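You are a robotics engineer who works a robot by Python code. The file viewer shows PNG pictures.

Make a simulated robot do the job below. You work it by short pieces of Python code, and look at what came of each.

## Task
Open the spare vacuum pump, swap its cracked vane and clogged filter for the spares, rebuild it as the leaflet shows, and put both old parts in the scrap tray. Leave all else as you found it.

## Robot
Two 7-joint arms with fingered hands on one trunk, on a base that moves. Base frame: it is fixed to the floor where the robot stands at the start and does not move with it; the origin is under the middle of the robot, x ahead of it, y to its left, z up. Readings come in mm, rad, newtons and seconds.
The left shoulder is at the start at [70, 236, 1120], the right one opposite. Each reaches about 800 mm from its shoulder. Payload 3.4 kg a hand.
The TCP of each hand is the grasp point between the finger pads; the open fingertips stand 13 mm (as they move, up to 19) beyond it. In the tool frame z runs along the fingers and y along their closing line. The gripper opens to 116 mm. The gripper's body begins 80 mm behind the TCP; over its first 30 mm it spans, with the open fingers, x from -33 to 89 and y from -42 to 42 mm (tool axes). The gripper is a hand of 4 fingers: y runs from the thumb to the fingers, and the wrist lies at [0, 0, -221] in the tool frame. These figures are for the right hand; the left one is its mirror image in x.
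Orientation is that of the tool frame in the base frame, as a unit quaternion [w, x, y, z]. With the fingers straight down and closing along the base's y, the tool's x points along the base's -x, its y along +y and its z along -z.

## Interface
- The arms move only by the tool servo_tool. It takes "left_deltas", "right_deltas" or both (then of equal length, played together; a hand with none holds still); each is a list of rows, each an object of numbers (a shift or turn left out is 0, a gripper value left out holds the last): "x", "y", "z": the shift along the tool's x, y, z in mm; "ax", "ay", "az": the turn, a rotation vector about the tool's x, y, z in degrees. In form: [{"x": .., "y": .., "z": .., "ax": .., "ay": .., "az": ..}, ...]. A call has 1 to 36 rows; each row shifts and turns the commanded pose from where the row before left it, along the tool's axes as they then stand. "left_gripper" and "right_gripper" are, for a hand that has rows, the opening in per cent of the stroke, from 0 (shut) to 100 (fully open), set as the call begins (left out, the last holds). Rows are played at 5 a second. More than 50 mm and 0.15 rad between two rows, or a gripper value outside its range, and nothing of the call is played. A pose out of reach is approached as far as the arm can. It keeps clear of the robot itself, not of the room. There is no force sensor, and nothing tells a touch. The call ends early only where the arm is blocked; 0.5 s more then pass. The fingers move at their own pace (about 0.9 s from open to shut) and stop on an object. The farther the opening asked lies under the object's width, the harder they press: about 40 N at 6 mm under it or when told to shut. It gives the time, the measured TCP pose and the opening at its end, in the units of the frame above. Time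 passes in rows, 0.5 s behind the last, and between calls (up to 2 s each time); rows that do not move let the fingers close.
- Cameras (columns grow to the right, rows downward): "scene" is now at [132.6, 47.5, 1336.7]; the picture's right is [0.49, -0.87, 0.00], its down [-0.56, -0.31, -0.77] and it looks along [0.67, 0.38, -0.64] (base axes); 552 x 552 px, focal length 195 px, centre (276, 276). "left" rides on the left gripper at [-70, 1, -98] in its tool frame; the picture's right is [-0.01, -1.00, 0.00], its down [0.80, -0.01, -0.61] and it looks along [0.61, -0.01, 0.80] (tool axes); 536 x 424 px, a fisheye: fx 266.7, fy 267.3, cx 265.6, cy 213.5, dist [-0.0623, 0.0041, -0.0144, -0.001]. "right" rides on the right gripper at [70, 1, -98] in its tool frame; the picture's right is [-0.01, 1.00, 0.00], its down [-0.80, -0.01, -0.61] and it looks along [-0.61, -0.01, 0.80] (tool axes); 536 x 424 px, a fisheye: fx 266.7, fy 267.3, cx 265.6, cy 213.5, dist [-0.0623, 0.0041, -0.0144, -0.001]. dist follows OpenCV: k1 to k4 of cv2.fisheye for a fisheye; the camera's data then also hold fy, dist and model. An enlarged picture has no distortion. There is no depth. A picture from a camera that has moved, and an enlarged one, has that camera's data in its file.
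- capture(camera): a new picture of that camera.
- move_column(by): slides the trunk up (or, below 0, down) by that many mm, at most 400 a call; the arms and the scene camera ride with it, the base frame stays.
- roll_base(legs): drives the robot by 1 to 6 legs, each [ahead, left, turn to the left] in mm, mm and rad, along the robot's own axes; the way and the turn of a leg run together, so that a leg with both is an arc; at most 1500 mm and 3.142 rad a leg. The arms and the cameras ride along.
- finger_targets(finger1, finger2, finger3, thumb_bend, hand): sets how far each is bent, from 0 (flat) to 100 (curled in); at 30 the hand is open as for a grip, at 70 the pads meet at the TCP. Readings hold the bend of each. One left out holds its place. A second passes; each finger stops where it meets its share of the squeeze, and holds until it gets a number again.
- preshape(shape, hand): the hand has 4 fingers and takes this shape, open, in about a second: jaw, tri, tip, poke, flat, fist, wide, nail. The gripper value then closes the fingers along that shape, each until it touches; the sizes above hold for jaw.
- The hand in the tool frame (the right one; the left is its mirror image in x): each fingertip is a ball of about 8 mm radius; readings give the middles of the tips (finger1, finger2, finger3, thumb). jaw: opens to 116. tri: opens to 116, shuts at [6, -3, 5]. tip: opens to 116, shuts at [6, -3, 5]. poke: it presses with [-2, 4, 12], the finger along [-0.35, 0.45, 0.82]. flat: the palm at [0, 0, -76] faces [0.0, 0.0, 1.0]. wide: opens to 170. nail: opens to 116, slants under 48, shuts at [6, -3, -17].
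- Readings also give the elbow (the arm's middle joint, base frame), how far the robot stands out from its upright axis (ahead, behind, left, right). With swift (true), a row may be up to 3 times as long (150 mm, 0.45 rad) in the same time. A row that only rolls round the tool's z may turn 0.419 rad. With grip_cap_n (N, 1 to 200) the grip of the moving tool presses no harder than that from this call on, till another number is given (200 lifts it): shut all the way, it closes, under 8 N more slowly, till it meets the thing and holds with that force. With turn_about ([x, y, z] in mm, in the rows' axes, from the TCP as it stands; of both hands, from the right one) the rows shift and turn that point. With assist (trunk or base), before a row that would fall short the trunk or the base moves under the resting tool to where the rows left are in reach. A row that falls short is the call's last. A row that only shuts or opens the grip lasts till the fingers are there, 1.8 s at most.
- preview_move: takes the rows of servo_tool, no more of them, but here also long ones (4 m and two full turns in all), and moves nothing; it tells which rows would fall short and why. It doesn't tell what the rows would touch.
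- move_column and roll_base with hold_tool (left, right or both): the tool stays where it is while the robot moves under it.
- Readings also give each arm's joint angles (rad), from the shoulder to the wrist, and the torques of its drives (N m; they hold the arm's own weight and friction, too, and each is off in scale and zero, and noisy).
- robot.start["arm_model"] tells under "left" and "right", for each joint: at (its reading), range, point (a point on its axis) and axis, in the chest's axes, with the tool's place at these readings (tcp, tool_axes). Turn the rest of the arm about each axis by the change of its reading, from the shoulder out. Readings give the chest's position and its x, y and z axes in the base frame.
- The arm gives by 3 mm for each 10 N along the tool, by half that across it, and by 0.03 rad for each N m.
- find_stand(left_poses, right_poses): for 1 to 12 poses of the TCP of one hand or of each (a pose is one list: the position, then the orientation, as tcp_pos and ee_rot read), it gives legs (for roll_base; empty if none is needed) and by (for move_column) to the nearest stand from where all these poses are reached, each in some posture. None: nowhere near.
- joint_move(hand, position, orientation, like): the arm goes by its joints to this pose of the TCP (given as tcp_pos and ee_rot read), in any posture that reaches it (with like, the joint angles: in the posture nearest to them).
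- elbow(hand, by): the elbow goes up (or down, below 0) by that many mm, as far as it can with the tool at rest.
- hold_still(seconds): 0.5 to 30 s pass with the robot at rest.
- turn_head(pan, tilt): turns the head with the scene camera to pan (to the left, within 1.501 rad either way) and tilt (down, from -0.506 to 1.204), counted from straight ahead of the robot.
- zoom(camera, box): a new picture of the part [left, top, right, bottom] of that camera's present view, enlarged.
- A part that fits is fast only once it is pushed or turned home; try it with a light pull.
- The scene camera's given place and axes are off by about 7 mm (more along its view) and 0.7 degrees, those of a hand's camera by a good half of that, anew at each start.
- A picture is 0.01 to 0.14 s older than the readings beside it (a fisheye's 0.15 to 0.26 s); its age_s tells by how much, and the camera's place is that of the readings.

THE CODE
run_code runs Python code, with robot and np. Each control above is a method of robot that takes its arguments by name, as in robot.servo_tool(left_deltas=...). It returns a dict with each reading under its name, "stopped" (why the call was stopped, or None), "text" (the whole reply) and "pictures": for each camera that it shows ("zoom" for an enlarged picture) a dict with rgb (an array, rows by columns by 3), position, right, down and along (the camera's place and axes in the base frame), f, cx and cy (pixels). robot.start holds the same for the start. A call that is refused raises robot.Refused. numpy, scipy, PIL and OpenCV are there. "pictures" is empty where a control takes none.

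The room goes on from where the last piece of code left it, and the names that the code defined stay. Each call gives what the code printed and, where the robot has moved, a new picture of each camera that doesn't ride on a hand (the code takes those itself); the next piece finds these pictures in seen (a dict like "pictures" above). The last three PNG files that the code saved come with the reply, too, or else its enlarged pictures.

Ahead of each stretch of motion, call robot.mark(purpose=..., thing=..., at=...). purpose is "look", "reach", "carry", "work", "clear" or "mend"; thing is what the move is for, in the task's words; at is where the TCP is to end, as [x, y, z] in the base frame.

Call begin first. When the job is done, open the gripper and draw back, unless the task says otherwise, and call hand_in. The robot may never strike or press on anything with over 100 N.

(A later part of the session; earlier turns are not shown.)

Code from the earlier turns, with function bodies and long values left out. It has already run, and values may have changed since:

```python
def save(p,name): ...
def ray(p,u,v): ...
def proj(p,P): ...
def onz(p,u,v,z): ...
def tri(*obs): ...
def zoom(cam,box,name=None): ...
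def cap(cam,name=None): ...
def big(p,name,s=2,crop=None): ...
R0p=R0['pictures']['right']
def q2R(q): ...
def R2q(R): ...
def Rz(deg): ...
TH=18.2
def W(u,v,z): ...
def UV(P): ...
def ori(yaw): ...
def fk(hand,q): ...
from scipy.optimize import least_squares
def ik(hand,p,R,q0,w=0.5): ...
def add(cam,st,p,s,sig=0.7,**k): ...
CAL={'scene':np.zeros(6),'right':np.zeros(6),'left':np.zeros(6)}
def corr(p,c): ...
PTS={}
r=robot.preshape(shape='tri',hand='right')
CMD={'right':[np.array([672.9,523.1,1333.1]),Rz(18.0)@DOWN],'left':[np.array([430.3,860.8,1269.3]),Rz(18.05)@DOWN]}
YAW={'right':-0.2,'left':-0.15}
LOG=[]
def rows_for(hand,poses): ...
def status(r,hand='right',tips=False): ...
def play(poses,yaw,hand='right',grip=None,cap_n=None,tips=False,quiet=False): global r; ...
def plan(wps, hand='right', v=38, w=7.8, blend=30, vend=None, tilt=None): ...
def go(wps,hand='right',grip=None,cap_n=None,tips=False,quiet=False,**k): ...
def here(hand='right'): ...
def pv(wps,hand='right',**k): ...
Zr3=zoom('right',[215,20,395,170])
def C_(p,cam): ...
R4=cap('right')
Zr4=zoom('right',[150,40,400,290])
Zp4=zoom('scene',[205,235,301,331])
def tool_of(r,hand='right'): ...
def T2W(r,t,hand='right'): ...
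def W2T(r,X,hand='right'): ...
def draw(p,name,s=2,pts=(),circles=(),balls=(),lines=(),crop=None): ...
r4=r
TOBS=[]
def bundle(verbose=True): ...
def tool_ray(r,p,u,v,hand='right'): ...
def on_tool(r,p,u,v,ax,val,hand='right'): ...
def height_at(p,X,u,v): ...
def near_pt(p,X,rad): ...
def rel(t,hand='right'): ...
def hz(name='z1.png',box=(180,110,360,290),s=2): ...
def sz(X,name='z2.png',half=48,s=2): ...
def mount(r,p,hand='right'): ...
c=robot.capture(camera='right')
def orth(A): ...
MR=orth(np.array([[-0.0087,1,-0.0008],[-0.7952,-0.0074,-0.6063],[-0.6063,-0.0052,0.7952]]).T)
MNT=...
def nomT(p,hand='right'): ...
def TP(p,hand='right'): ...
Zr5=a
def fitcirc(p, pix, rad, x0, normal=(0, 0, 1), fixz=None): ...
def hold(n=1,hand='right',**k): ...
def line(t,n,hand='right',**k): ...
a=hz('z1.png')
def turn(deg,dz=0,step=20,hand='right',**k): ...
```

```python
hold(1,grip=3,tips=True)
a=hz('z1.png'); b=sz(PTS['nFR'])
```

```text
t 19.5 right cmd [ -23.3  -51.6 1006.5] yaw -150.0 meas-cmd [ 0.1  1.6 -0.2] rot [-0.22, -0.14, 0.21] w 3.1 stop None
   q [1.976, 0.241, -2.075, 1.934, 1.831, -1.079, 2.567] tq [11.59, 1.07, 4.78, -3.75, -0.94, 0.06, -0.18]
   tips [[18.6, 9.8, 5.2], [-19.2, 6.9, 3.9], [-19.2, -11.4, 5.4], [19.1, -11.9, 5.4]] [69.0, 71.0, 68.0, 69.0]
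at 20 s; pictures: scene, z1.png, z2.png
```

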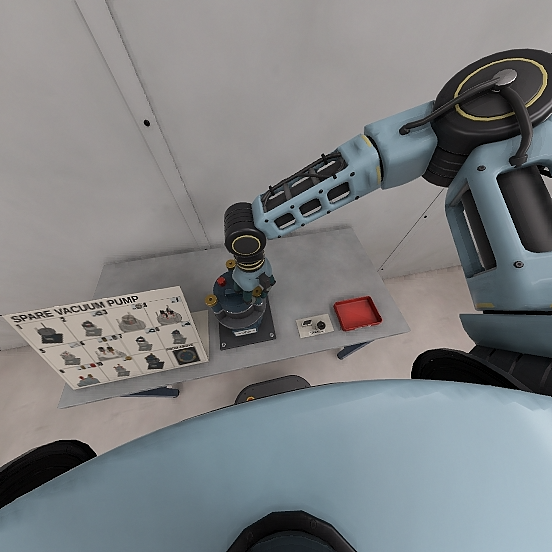

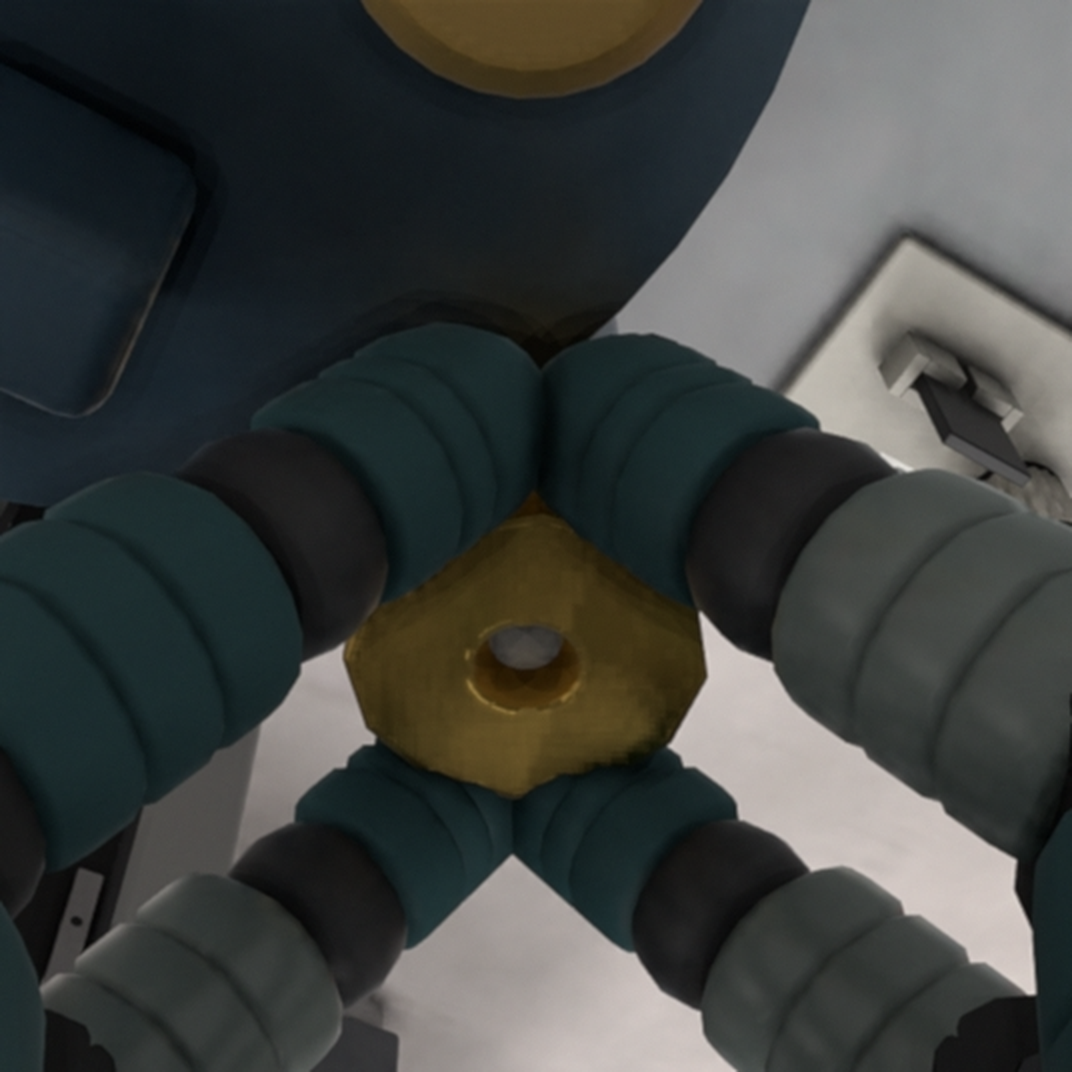

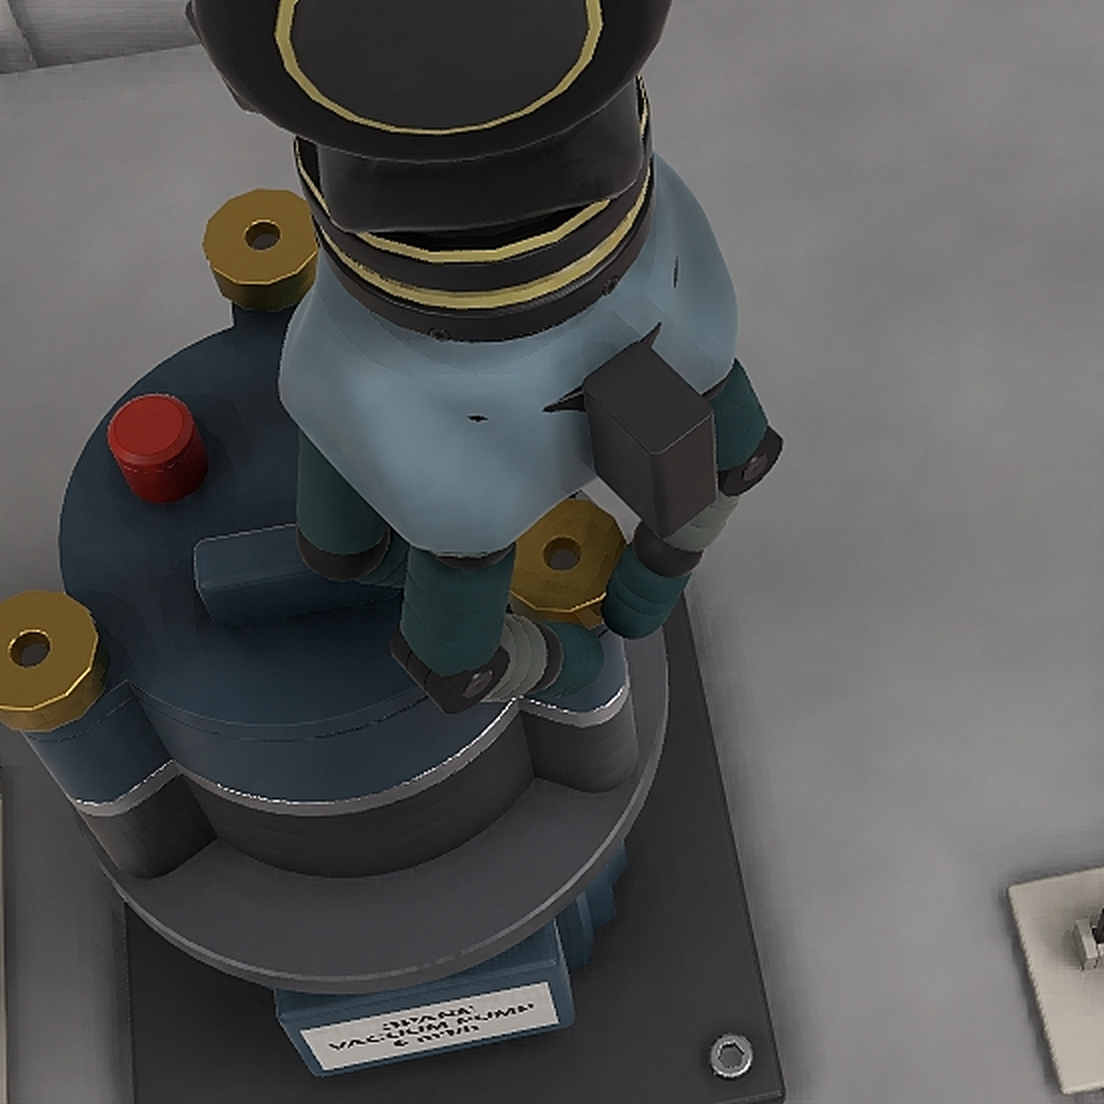

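```python
turn(150,dz=1.0,tips=True)
a=hz('z1.png'); b=sz(PTS['nFR'])
```

```text
t 22.3 right cmd [ -23.3  -51.6 1007.5] yaw 0.0 meas-cmd [ 1.7 -0.5 -1.8] rot [-0.21, 0.15, 0.1] w 4.9 stop None
   q [1.829, 0.312, -1.944, 1.934, 1.71, -1.218, -0.024] tq [10.9, -0.38, 6.07, -1.94, -0.06, -0.04, -0.18]
   tips [[18.6, 9.8, 5.2], [-18.9, 11.3, 4.2], [-19.2, -11.4, 5.4], [18.8, -10.3, 4.3]] [68.0, 68.0, 68.0, 67.0]
at 22 s; pictures: scene, z1.png, z2.png
```

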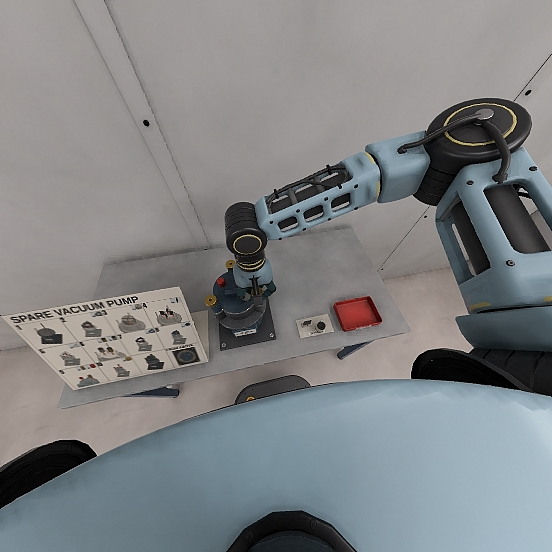

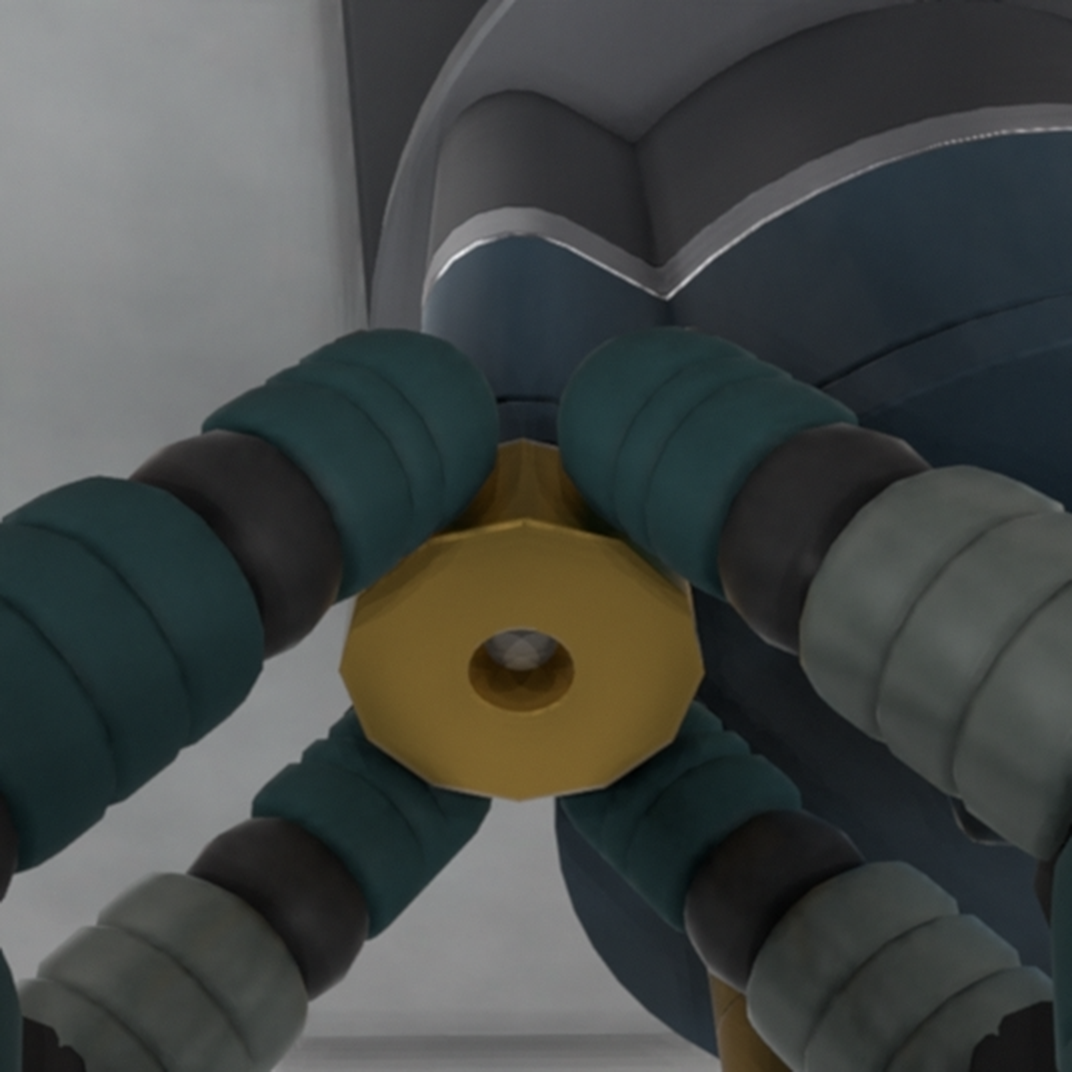

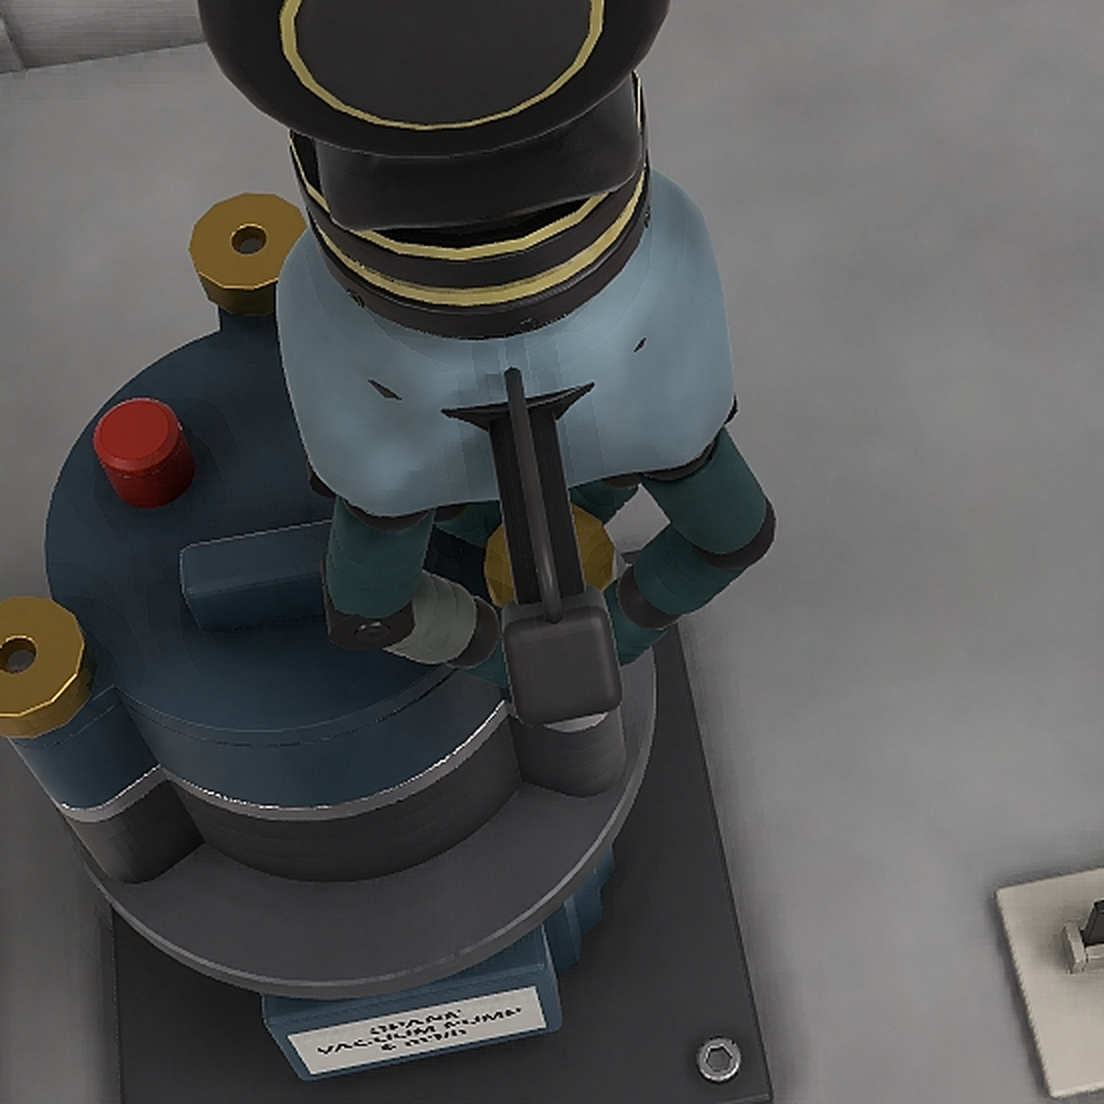

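```python
turn(135,dz=1.5,tips=True)
a=hz('z1.png'); b=sz(PTS['nFR'])
```

```text
t 24.6 right cmd [ -23.3  -51.6 1009. ] yaw 135.0 meas-cmd [ 1.7 -1.3 -2.8] rot [-0.14, 0.22, -0.02] w 3.6 stop None
   q [1.765, 0.342, -1.873, 1.941, 1.662, -1.288, -2.37] tq [11.99, 0.11, 6.44, -1.46, -0.19, -0.06, -0.08]
   tips [[19.7, 9.1, 3.6], [-19.0, 8.8, 3.5], [-19.0, -9.8, 4.6], [18.6, -9.2, 5.2]] [69.0, 70.0, 69.0, 69.0]
at 25 s; pictures: scene, z1.png, z2.png
```

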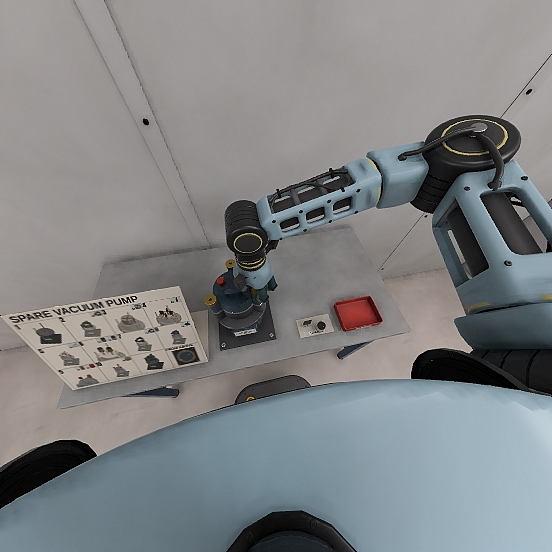

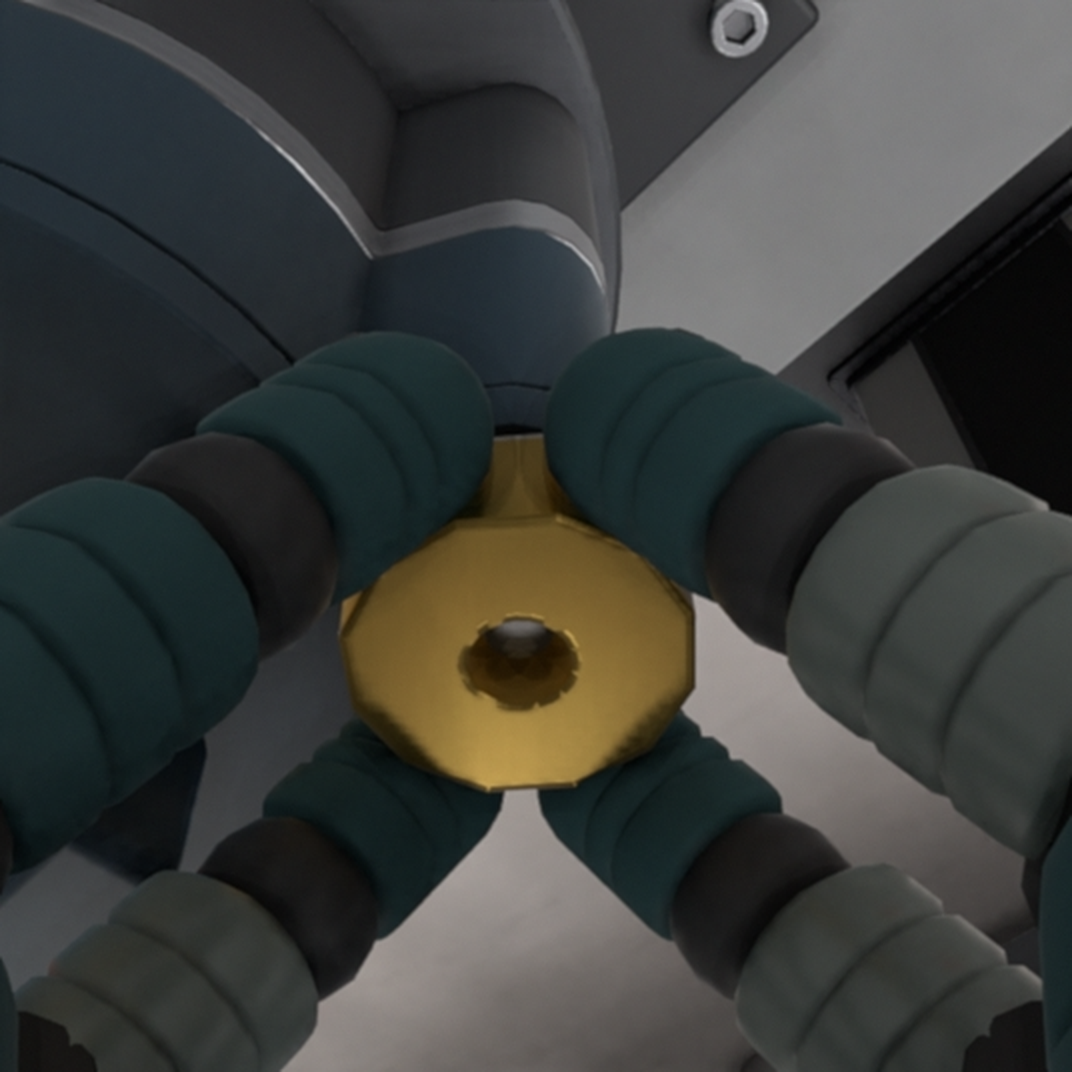

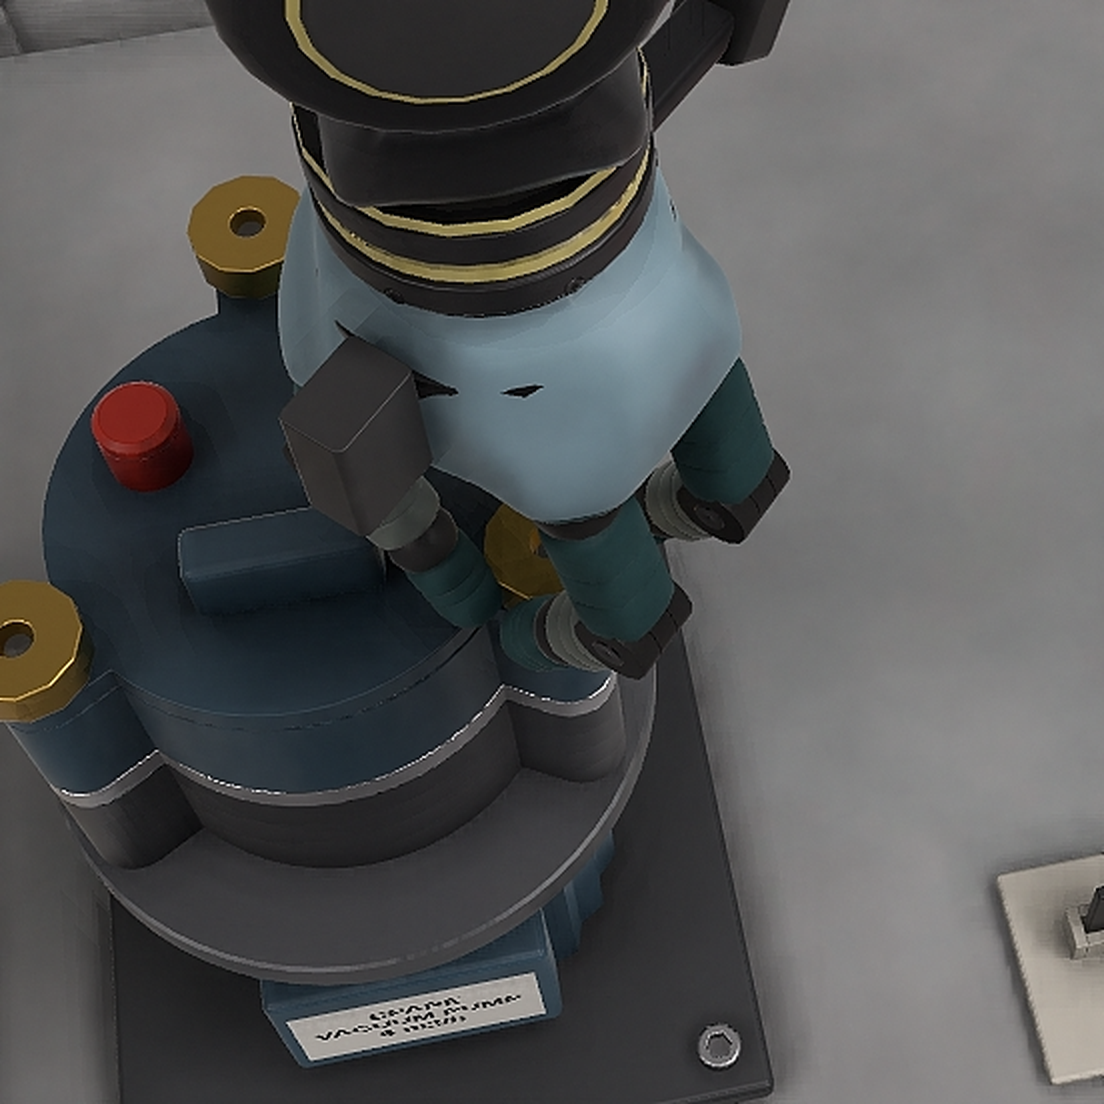

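```python
h=here(); line(h+[0,0,6,0],3,tips=True)
a=hz('z1.png'); b=sz(PTS['nFR'])
```

```text
t 25.9 right cmd [ -23.3  -51.6 1015. ] yaw 135.0 meas-cmd [ 0.5  0.  -1. ] rot [0.02, 0.26, -0.16] w 3.2 stop None
   q [1.772, 0.342, -1.861, 1.939, 1.674, -1.3, -2.372] tq [12.78, -0.22, 7.73, -1.22, -0.02, 0.15, -0.08]
   tips [[19.1, 10.5, 5.0], [-18.0, 9.7, 4.0], [-18.8, -8.5, 5.1], [18.6, -9.2, 5.2]] [69.0, 69.0, 69.0, 69.0]
at 26 s; pictures: scene, z1.png, z2.png
```

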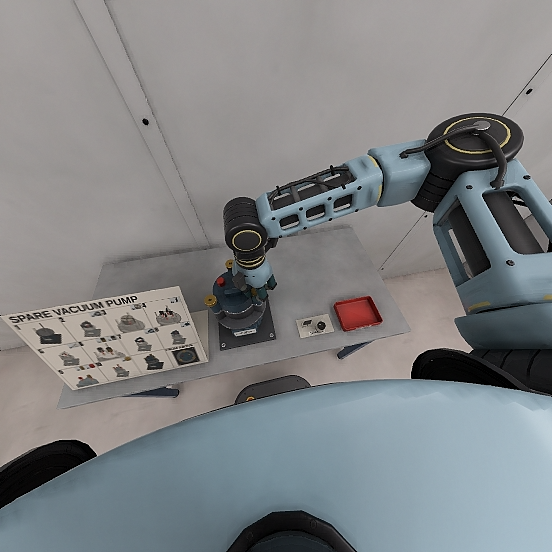

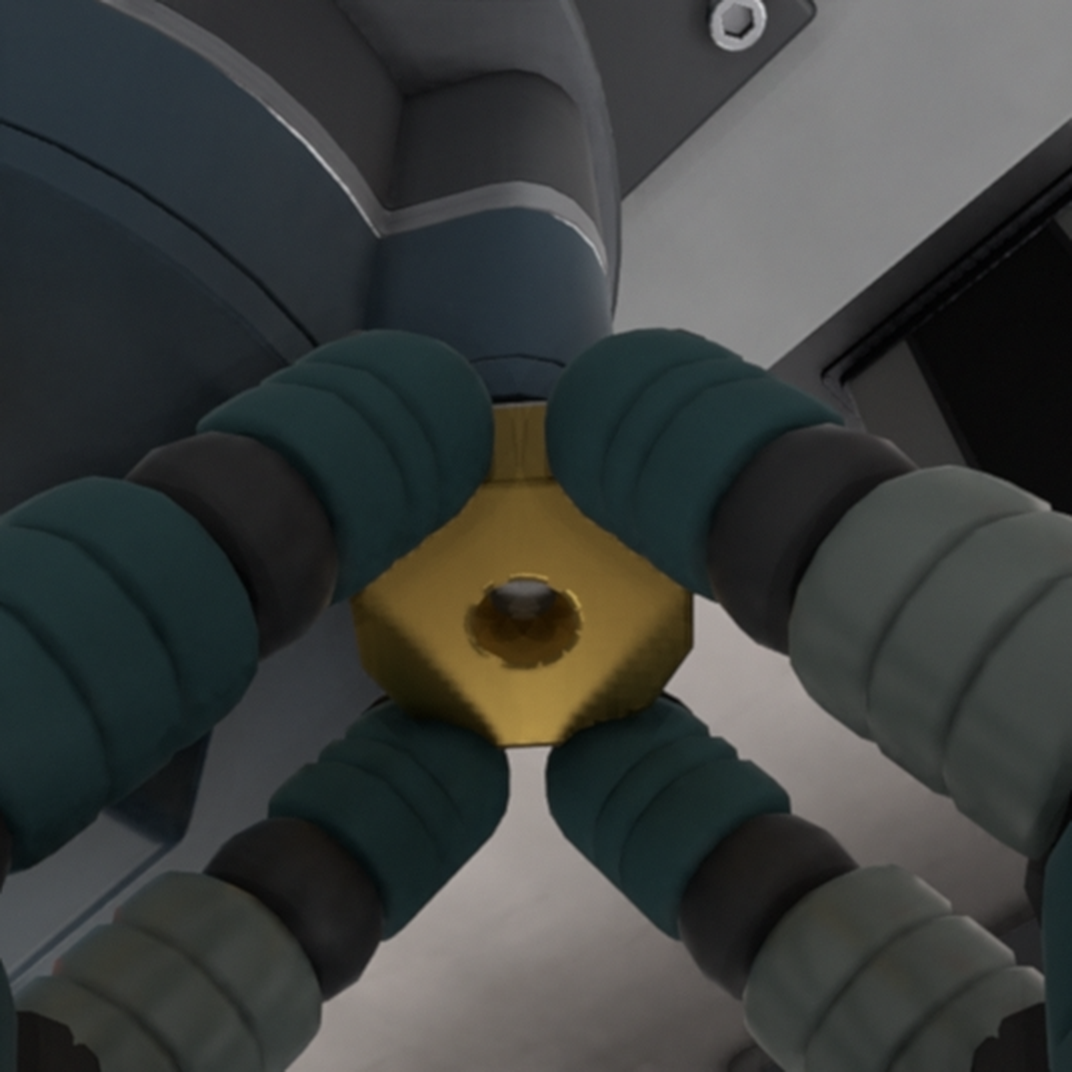

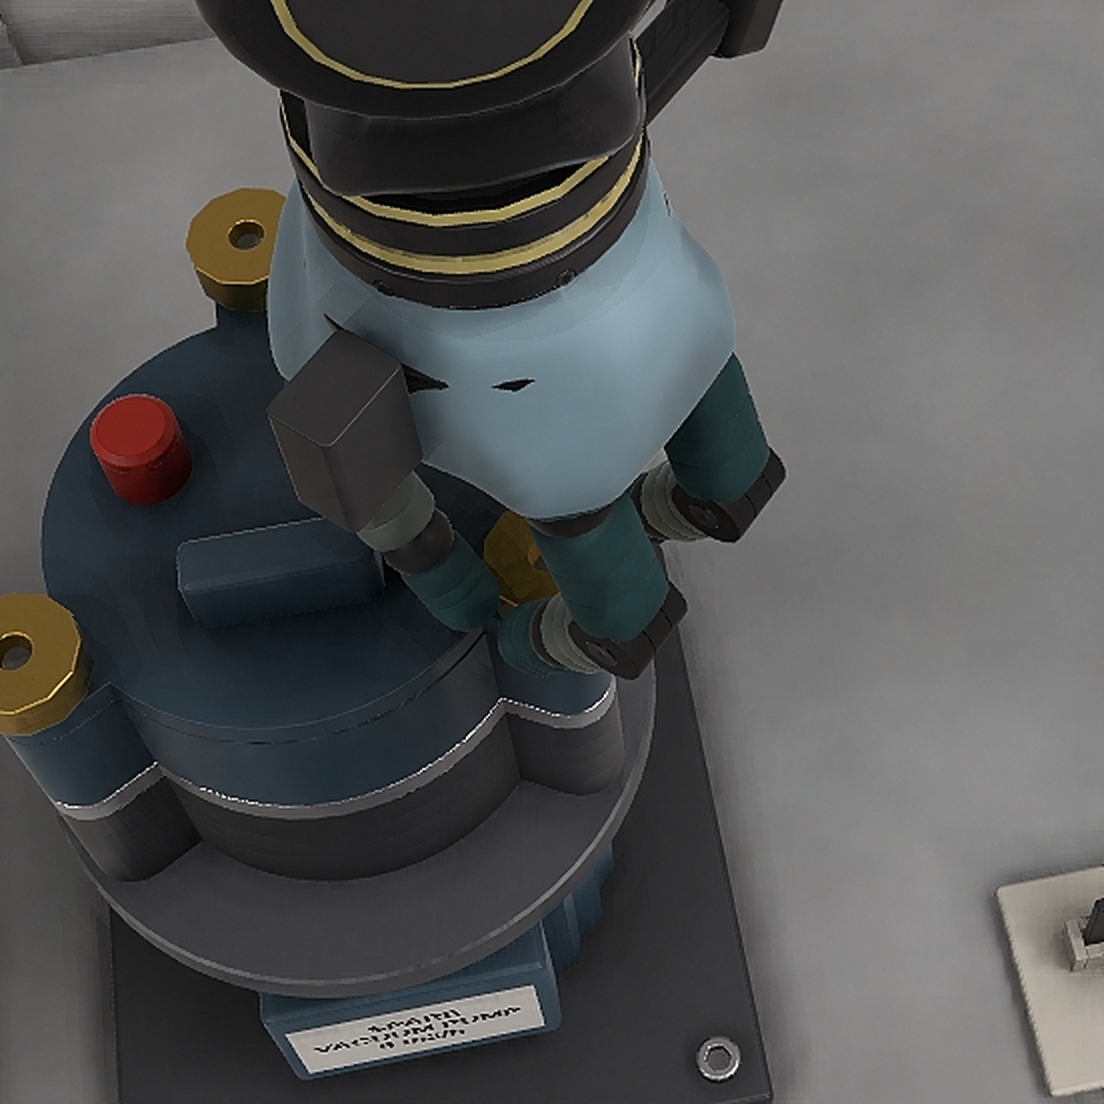

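```python
T=TP(a)
def hts(c,pix):
    out=[]
    for u,v in pix:
        o,d=ray(T,u/2,v/2); t=(c[0]+12.5-o[0])/d[0]; out.append((o+t*d)[2]-c[2])
    return np.array(out)
c,e=fitcirc(T,np.array([(340,669),(704,669),(523,519),(521,801)])/2,15,[0,0,0]); print(c,e,hts(c,[(525,400),(520,235),(513,91)]))
c,e=fitcirc(T,np.array([(339,632),(696,690),(478,790),(577,787),(556,513),(462,518)])/2,15,[0,0,0]); print(c,e,hts(c,[(520,383),(518,227),(520,85)]))
c,e=fitcirc(T,np.array([(359,660),(692,647),(500,747),(570,745),(352,598)])/2,15,[0,0,0]); print(c,e,hts(c,[(520,354),(520,208),(521,71)]))
a2=zoom('right',[235,170,300,235]); big(a2,'z1.png',2)
big(Zr5,'z2.png',5,(160,220,370,400))
```

```text
[ 0.1 -0.1 -3.4] [ 0.  0. -0. -0.] [ 23.2  61.2 112.7]
[ 0.8 -0.3 -3.1] [ 0.1  0.  -0.1  0.  -0.  -0. ] [ 25.   61.7 113. ]
[0.2 0.1 3.4] [ 0.1 -0.  -0.1  0.1 -0.1] [ 25.5  62.3 115.1]
at 26 s; pictures: z1.png, z2.png
```

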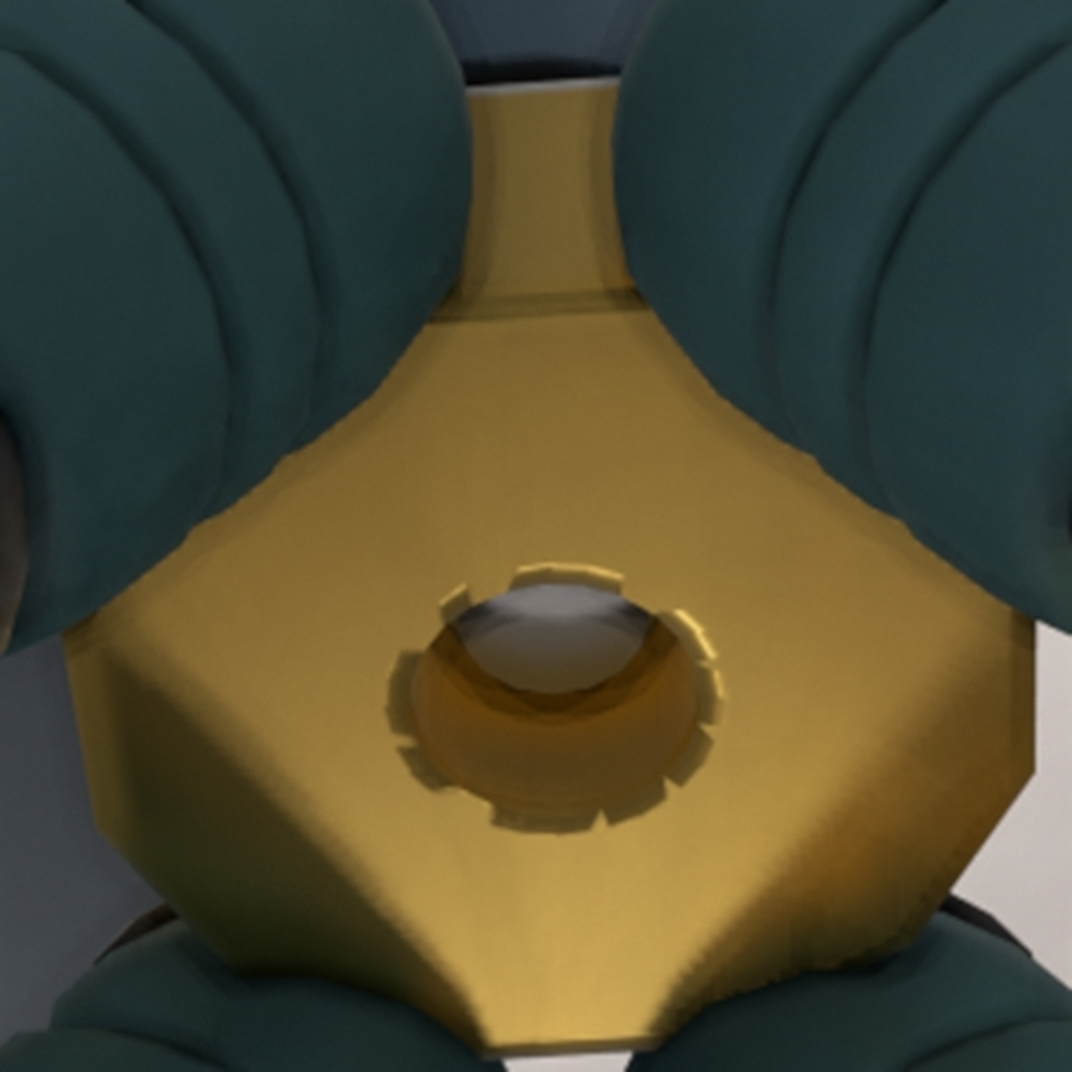

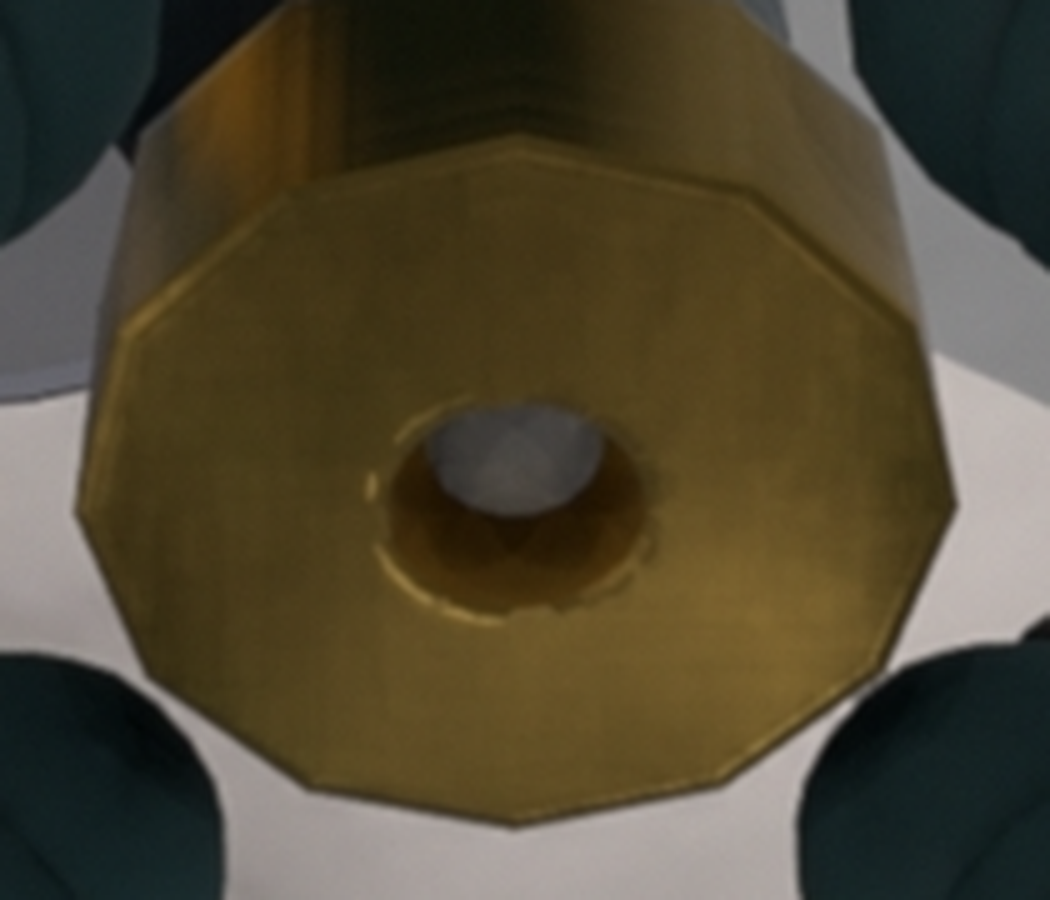

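```python
turn(-295,dz=0,step=23,grip=17)
line([-24.0,-51.4,1008.3,-160],2)
a0=hz('z1.png',box=(230,165,305,240))
hold(1,grip=0,cap_n=40,tips=True)
a1=hz('z2.png',box=(230,165,305,240))
turn(45,tips=True)
a2=hz('z3.png',box=(230,165,305,240))
```

```text
t 29.4 right cmd [ -23.3  -51.6 1015. ] yaw -160.0 meas-cmd [ 0.6 -1.3 -2.2] rot [-0.12, 0.34, -0.03] w 20.5 stop None
   q [2.035, 0.225, -2.11, 1.936, 1.899, -1.042, 2.714] tq [11.08, -0.17, 4.98, -1.97, -0.18, 0.15, -0.03]
t 30.1 right cmd [ -24.   -51.4 1008.3] yaw -160.0 meas-cmd [-1.   0.1 -1.3] rot [-0.01, 0.46, 0.23] w 20.3 stop None
   q [2.023, 0.216, -2.119, 1.936, 1.885, -1.031, 2.721] tq [10.65, 0.39, 5.09, -1.37, -0.13, 0.28, -0.09]
t 31.4 right cmd [ -24.   -51.4 1008.3] yaw -160.0 meas-cmd [-0.1 -0.1 -0.8] rot [-0.01, 0.46, 0.08] w 5.1 stop None
   q [2.023, 0.216, -2.121, 1.936, 1.885, -1.031, 2.721] tq [10.61, -0.02, 5.54, -2.33, -0.05, 0.49, -0.08]
   tips [[19.6, 13.7, 5.3], [-18.9, 7.5, 5.0], [-18.0, -6.4, 4.6], [19.3, -11.4, 4.7]] [66.0, 70.0, 71.0, 67.0]
t 32.9 right cmd [ -24.   -51.4 1008.3] yaw -115.0 meas-cmd [ 1.4 -2.6 -0.8] rot [0.26, -0.01, -0.01] w 0.0 stop None
   q [1.974, 0.262, -2.063, 1.944, 1.826, -1.089, 1.957] tq [8.55, -1.45, 5.73, 0.86, 0.85, 0.95, -0.15]
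   tips [[18.2, 10.1, 5.8], [-18.9, 7.5, 5.0], [-19.1, -4.7, 4.7], [19.7, 2.3, 1.2]] [68.0, 70.0, 71.0, 71.0]
at 33 s; pictures: scene, z1.png, z2.png, z3.png
```

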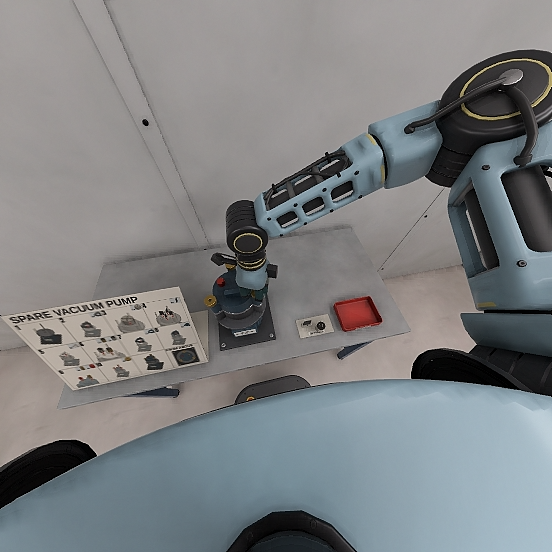

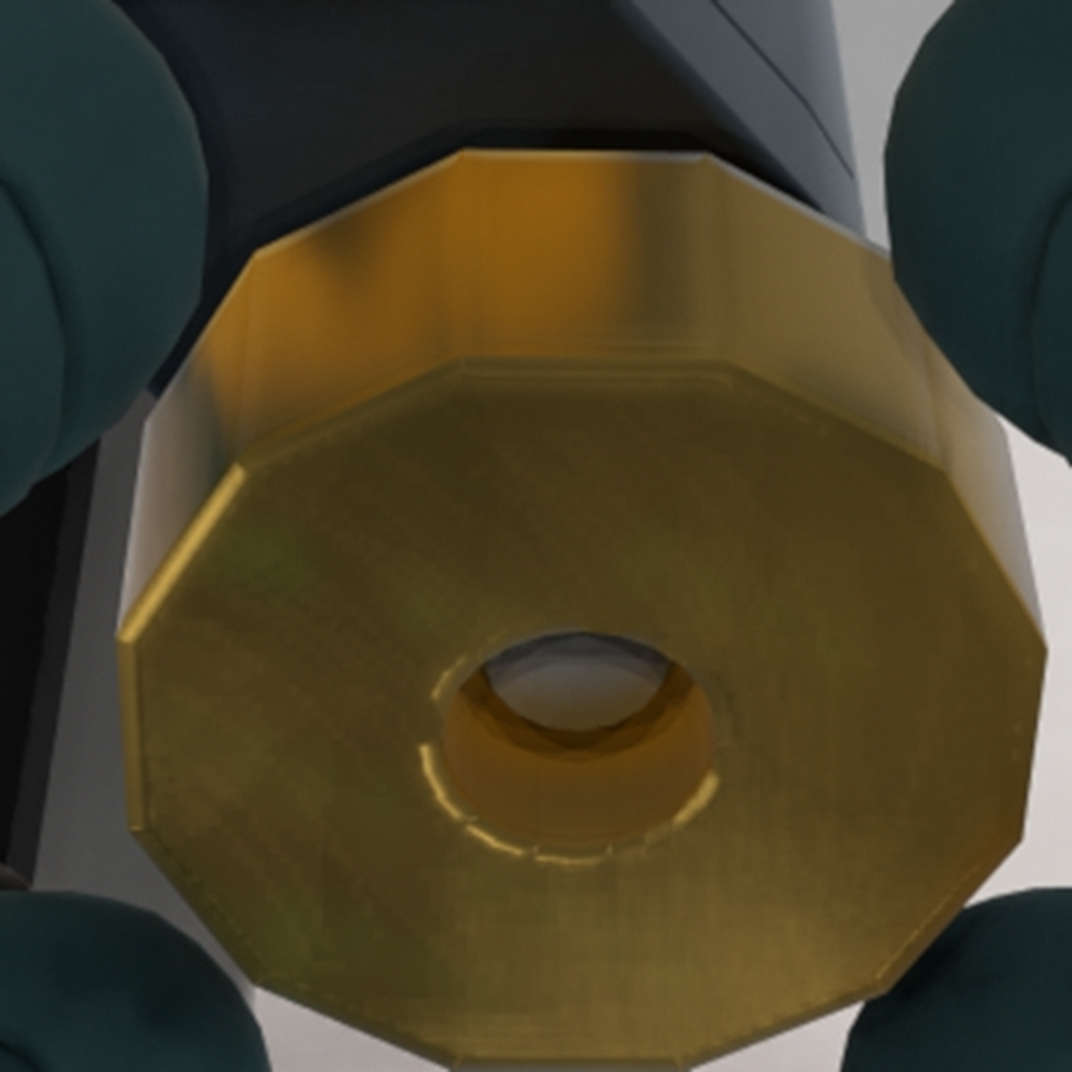

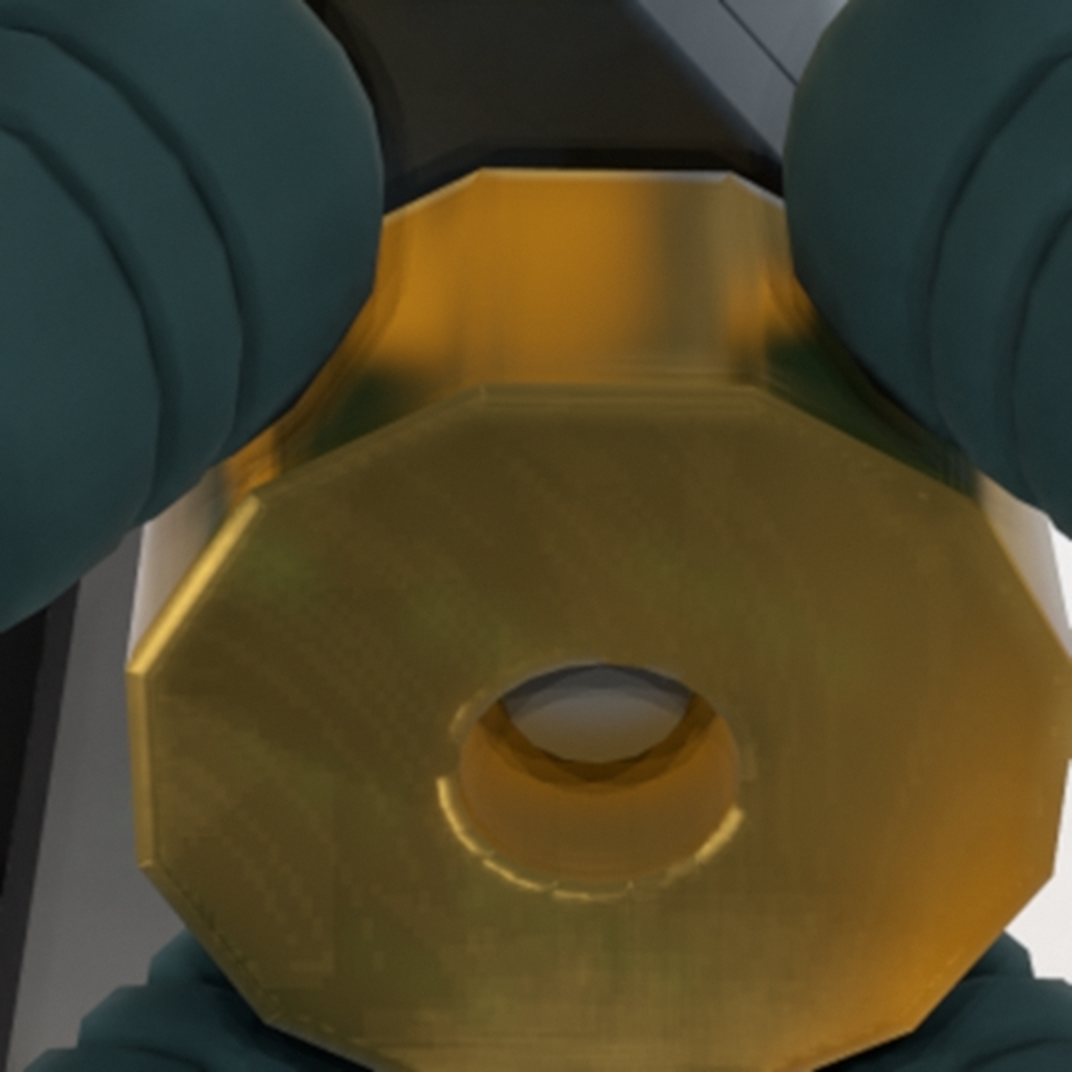

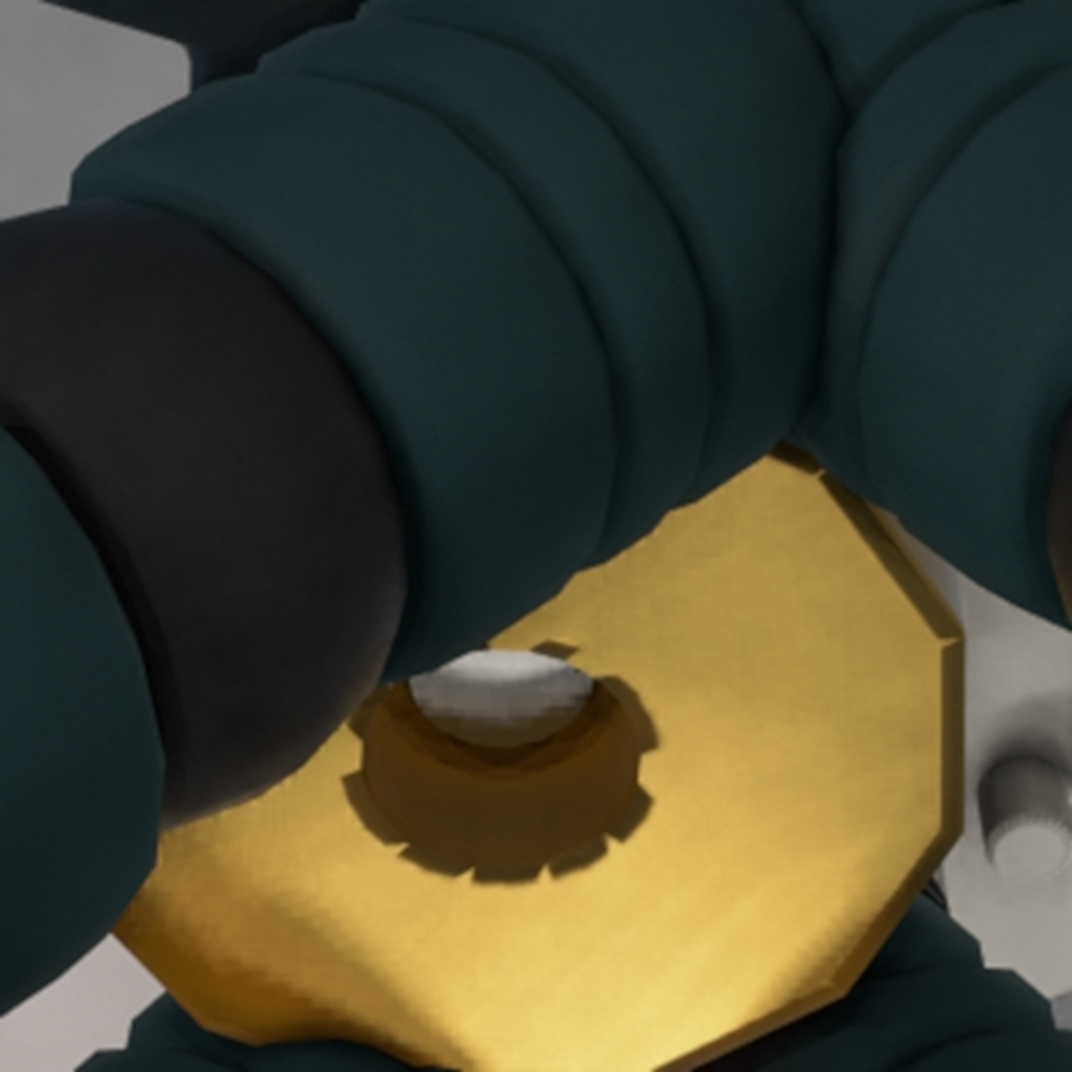

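```python
hold(1,grip=3,tips=True)
turn(275,dz=3.0,step=23,tips=True)
a0=hz('z1.png',box=(222,165,312,255))
```

```text
t 34.2 right cmd [ -24.   -51.4 1008.3] yaw -115.0 meas-cmd [-0.3 -0.5 -0.6] rot [0.05, -0.11, 0.15] w 4.5 stop None
   q [1.974, 0.26, -2.065, 1.946, 1.826, -1.087, 1.96] tq [9.68, -0.99, 5.23, -0.62, 0.47, 0.43, -0.13]
   tips [[18.8, 13.0, 4.9], [-19.3, 10.4, 4.9], [-19.1, -12.4, 4.9], [17.5, -18.0, 7.8]] [67.0, 68.0, 67.0, 67.0]
t 37.5 right cmd [ -24.   -51.4 1011.3] yaw 160.0 meas-cmd [ 0.9 -0.9 -3.1] rot [-0.04, -0.11, 0.54] w 2.1 stop None
   q [1.766, 0.344, -1.869, 1.946, 1.66, -1.288, -2.81] tq [12.47, 0.46, 7.2, -1.26, -0.46, 0.14, -0.16]
   tips [[19.1, 8.7, 5.3], [-19.5, 5.5, 4.5], [-19.1, -8.4, 3.9], [19.0, -8.3, 4.0]] [70.0, 71.0, 70.0, 69.0]
at 38 s; pictures: scene, z1.png
```

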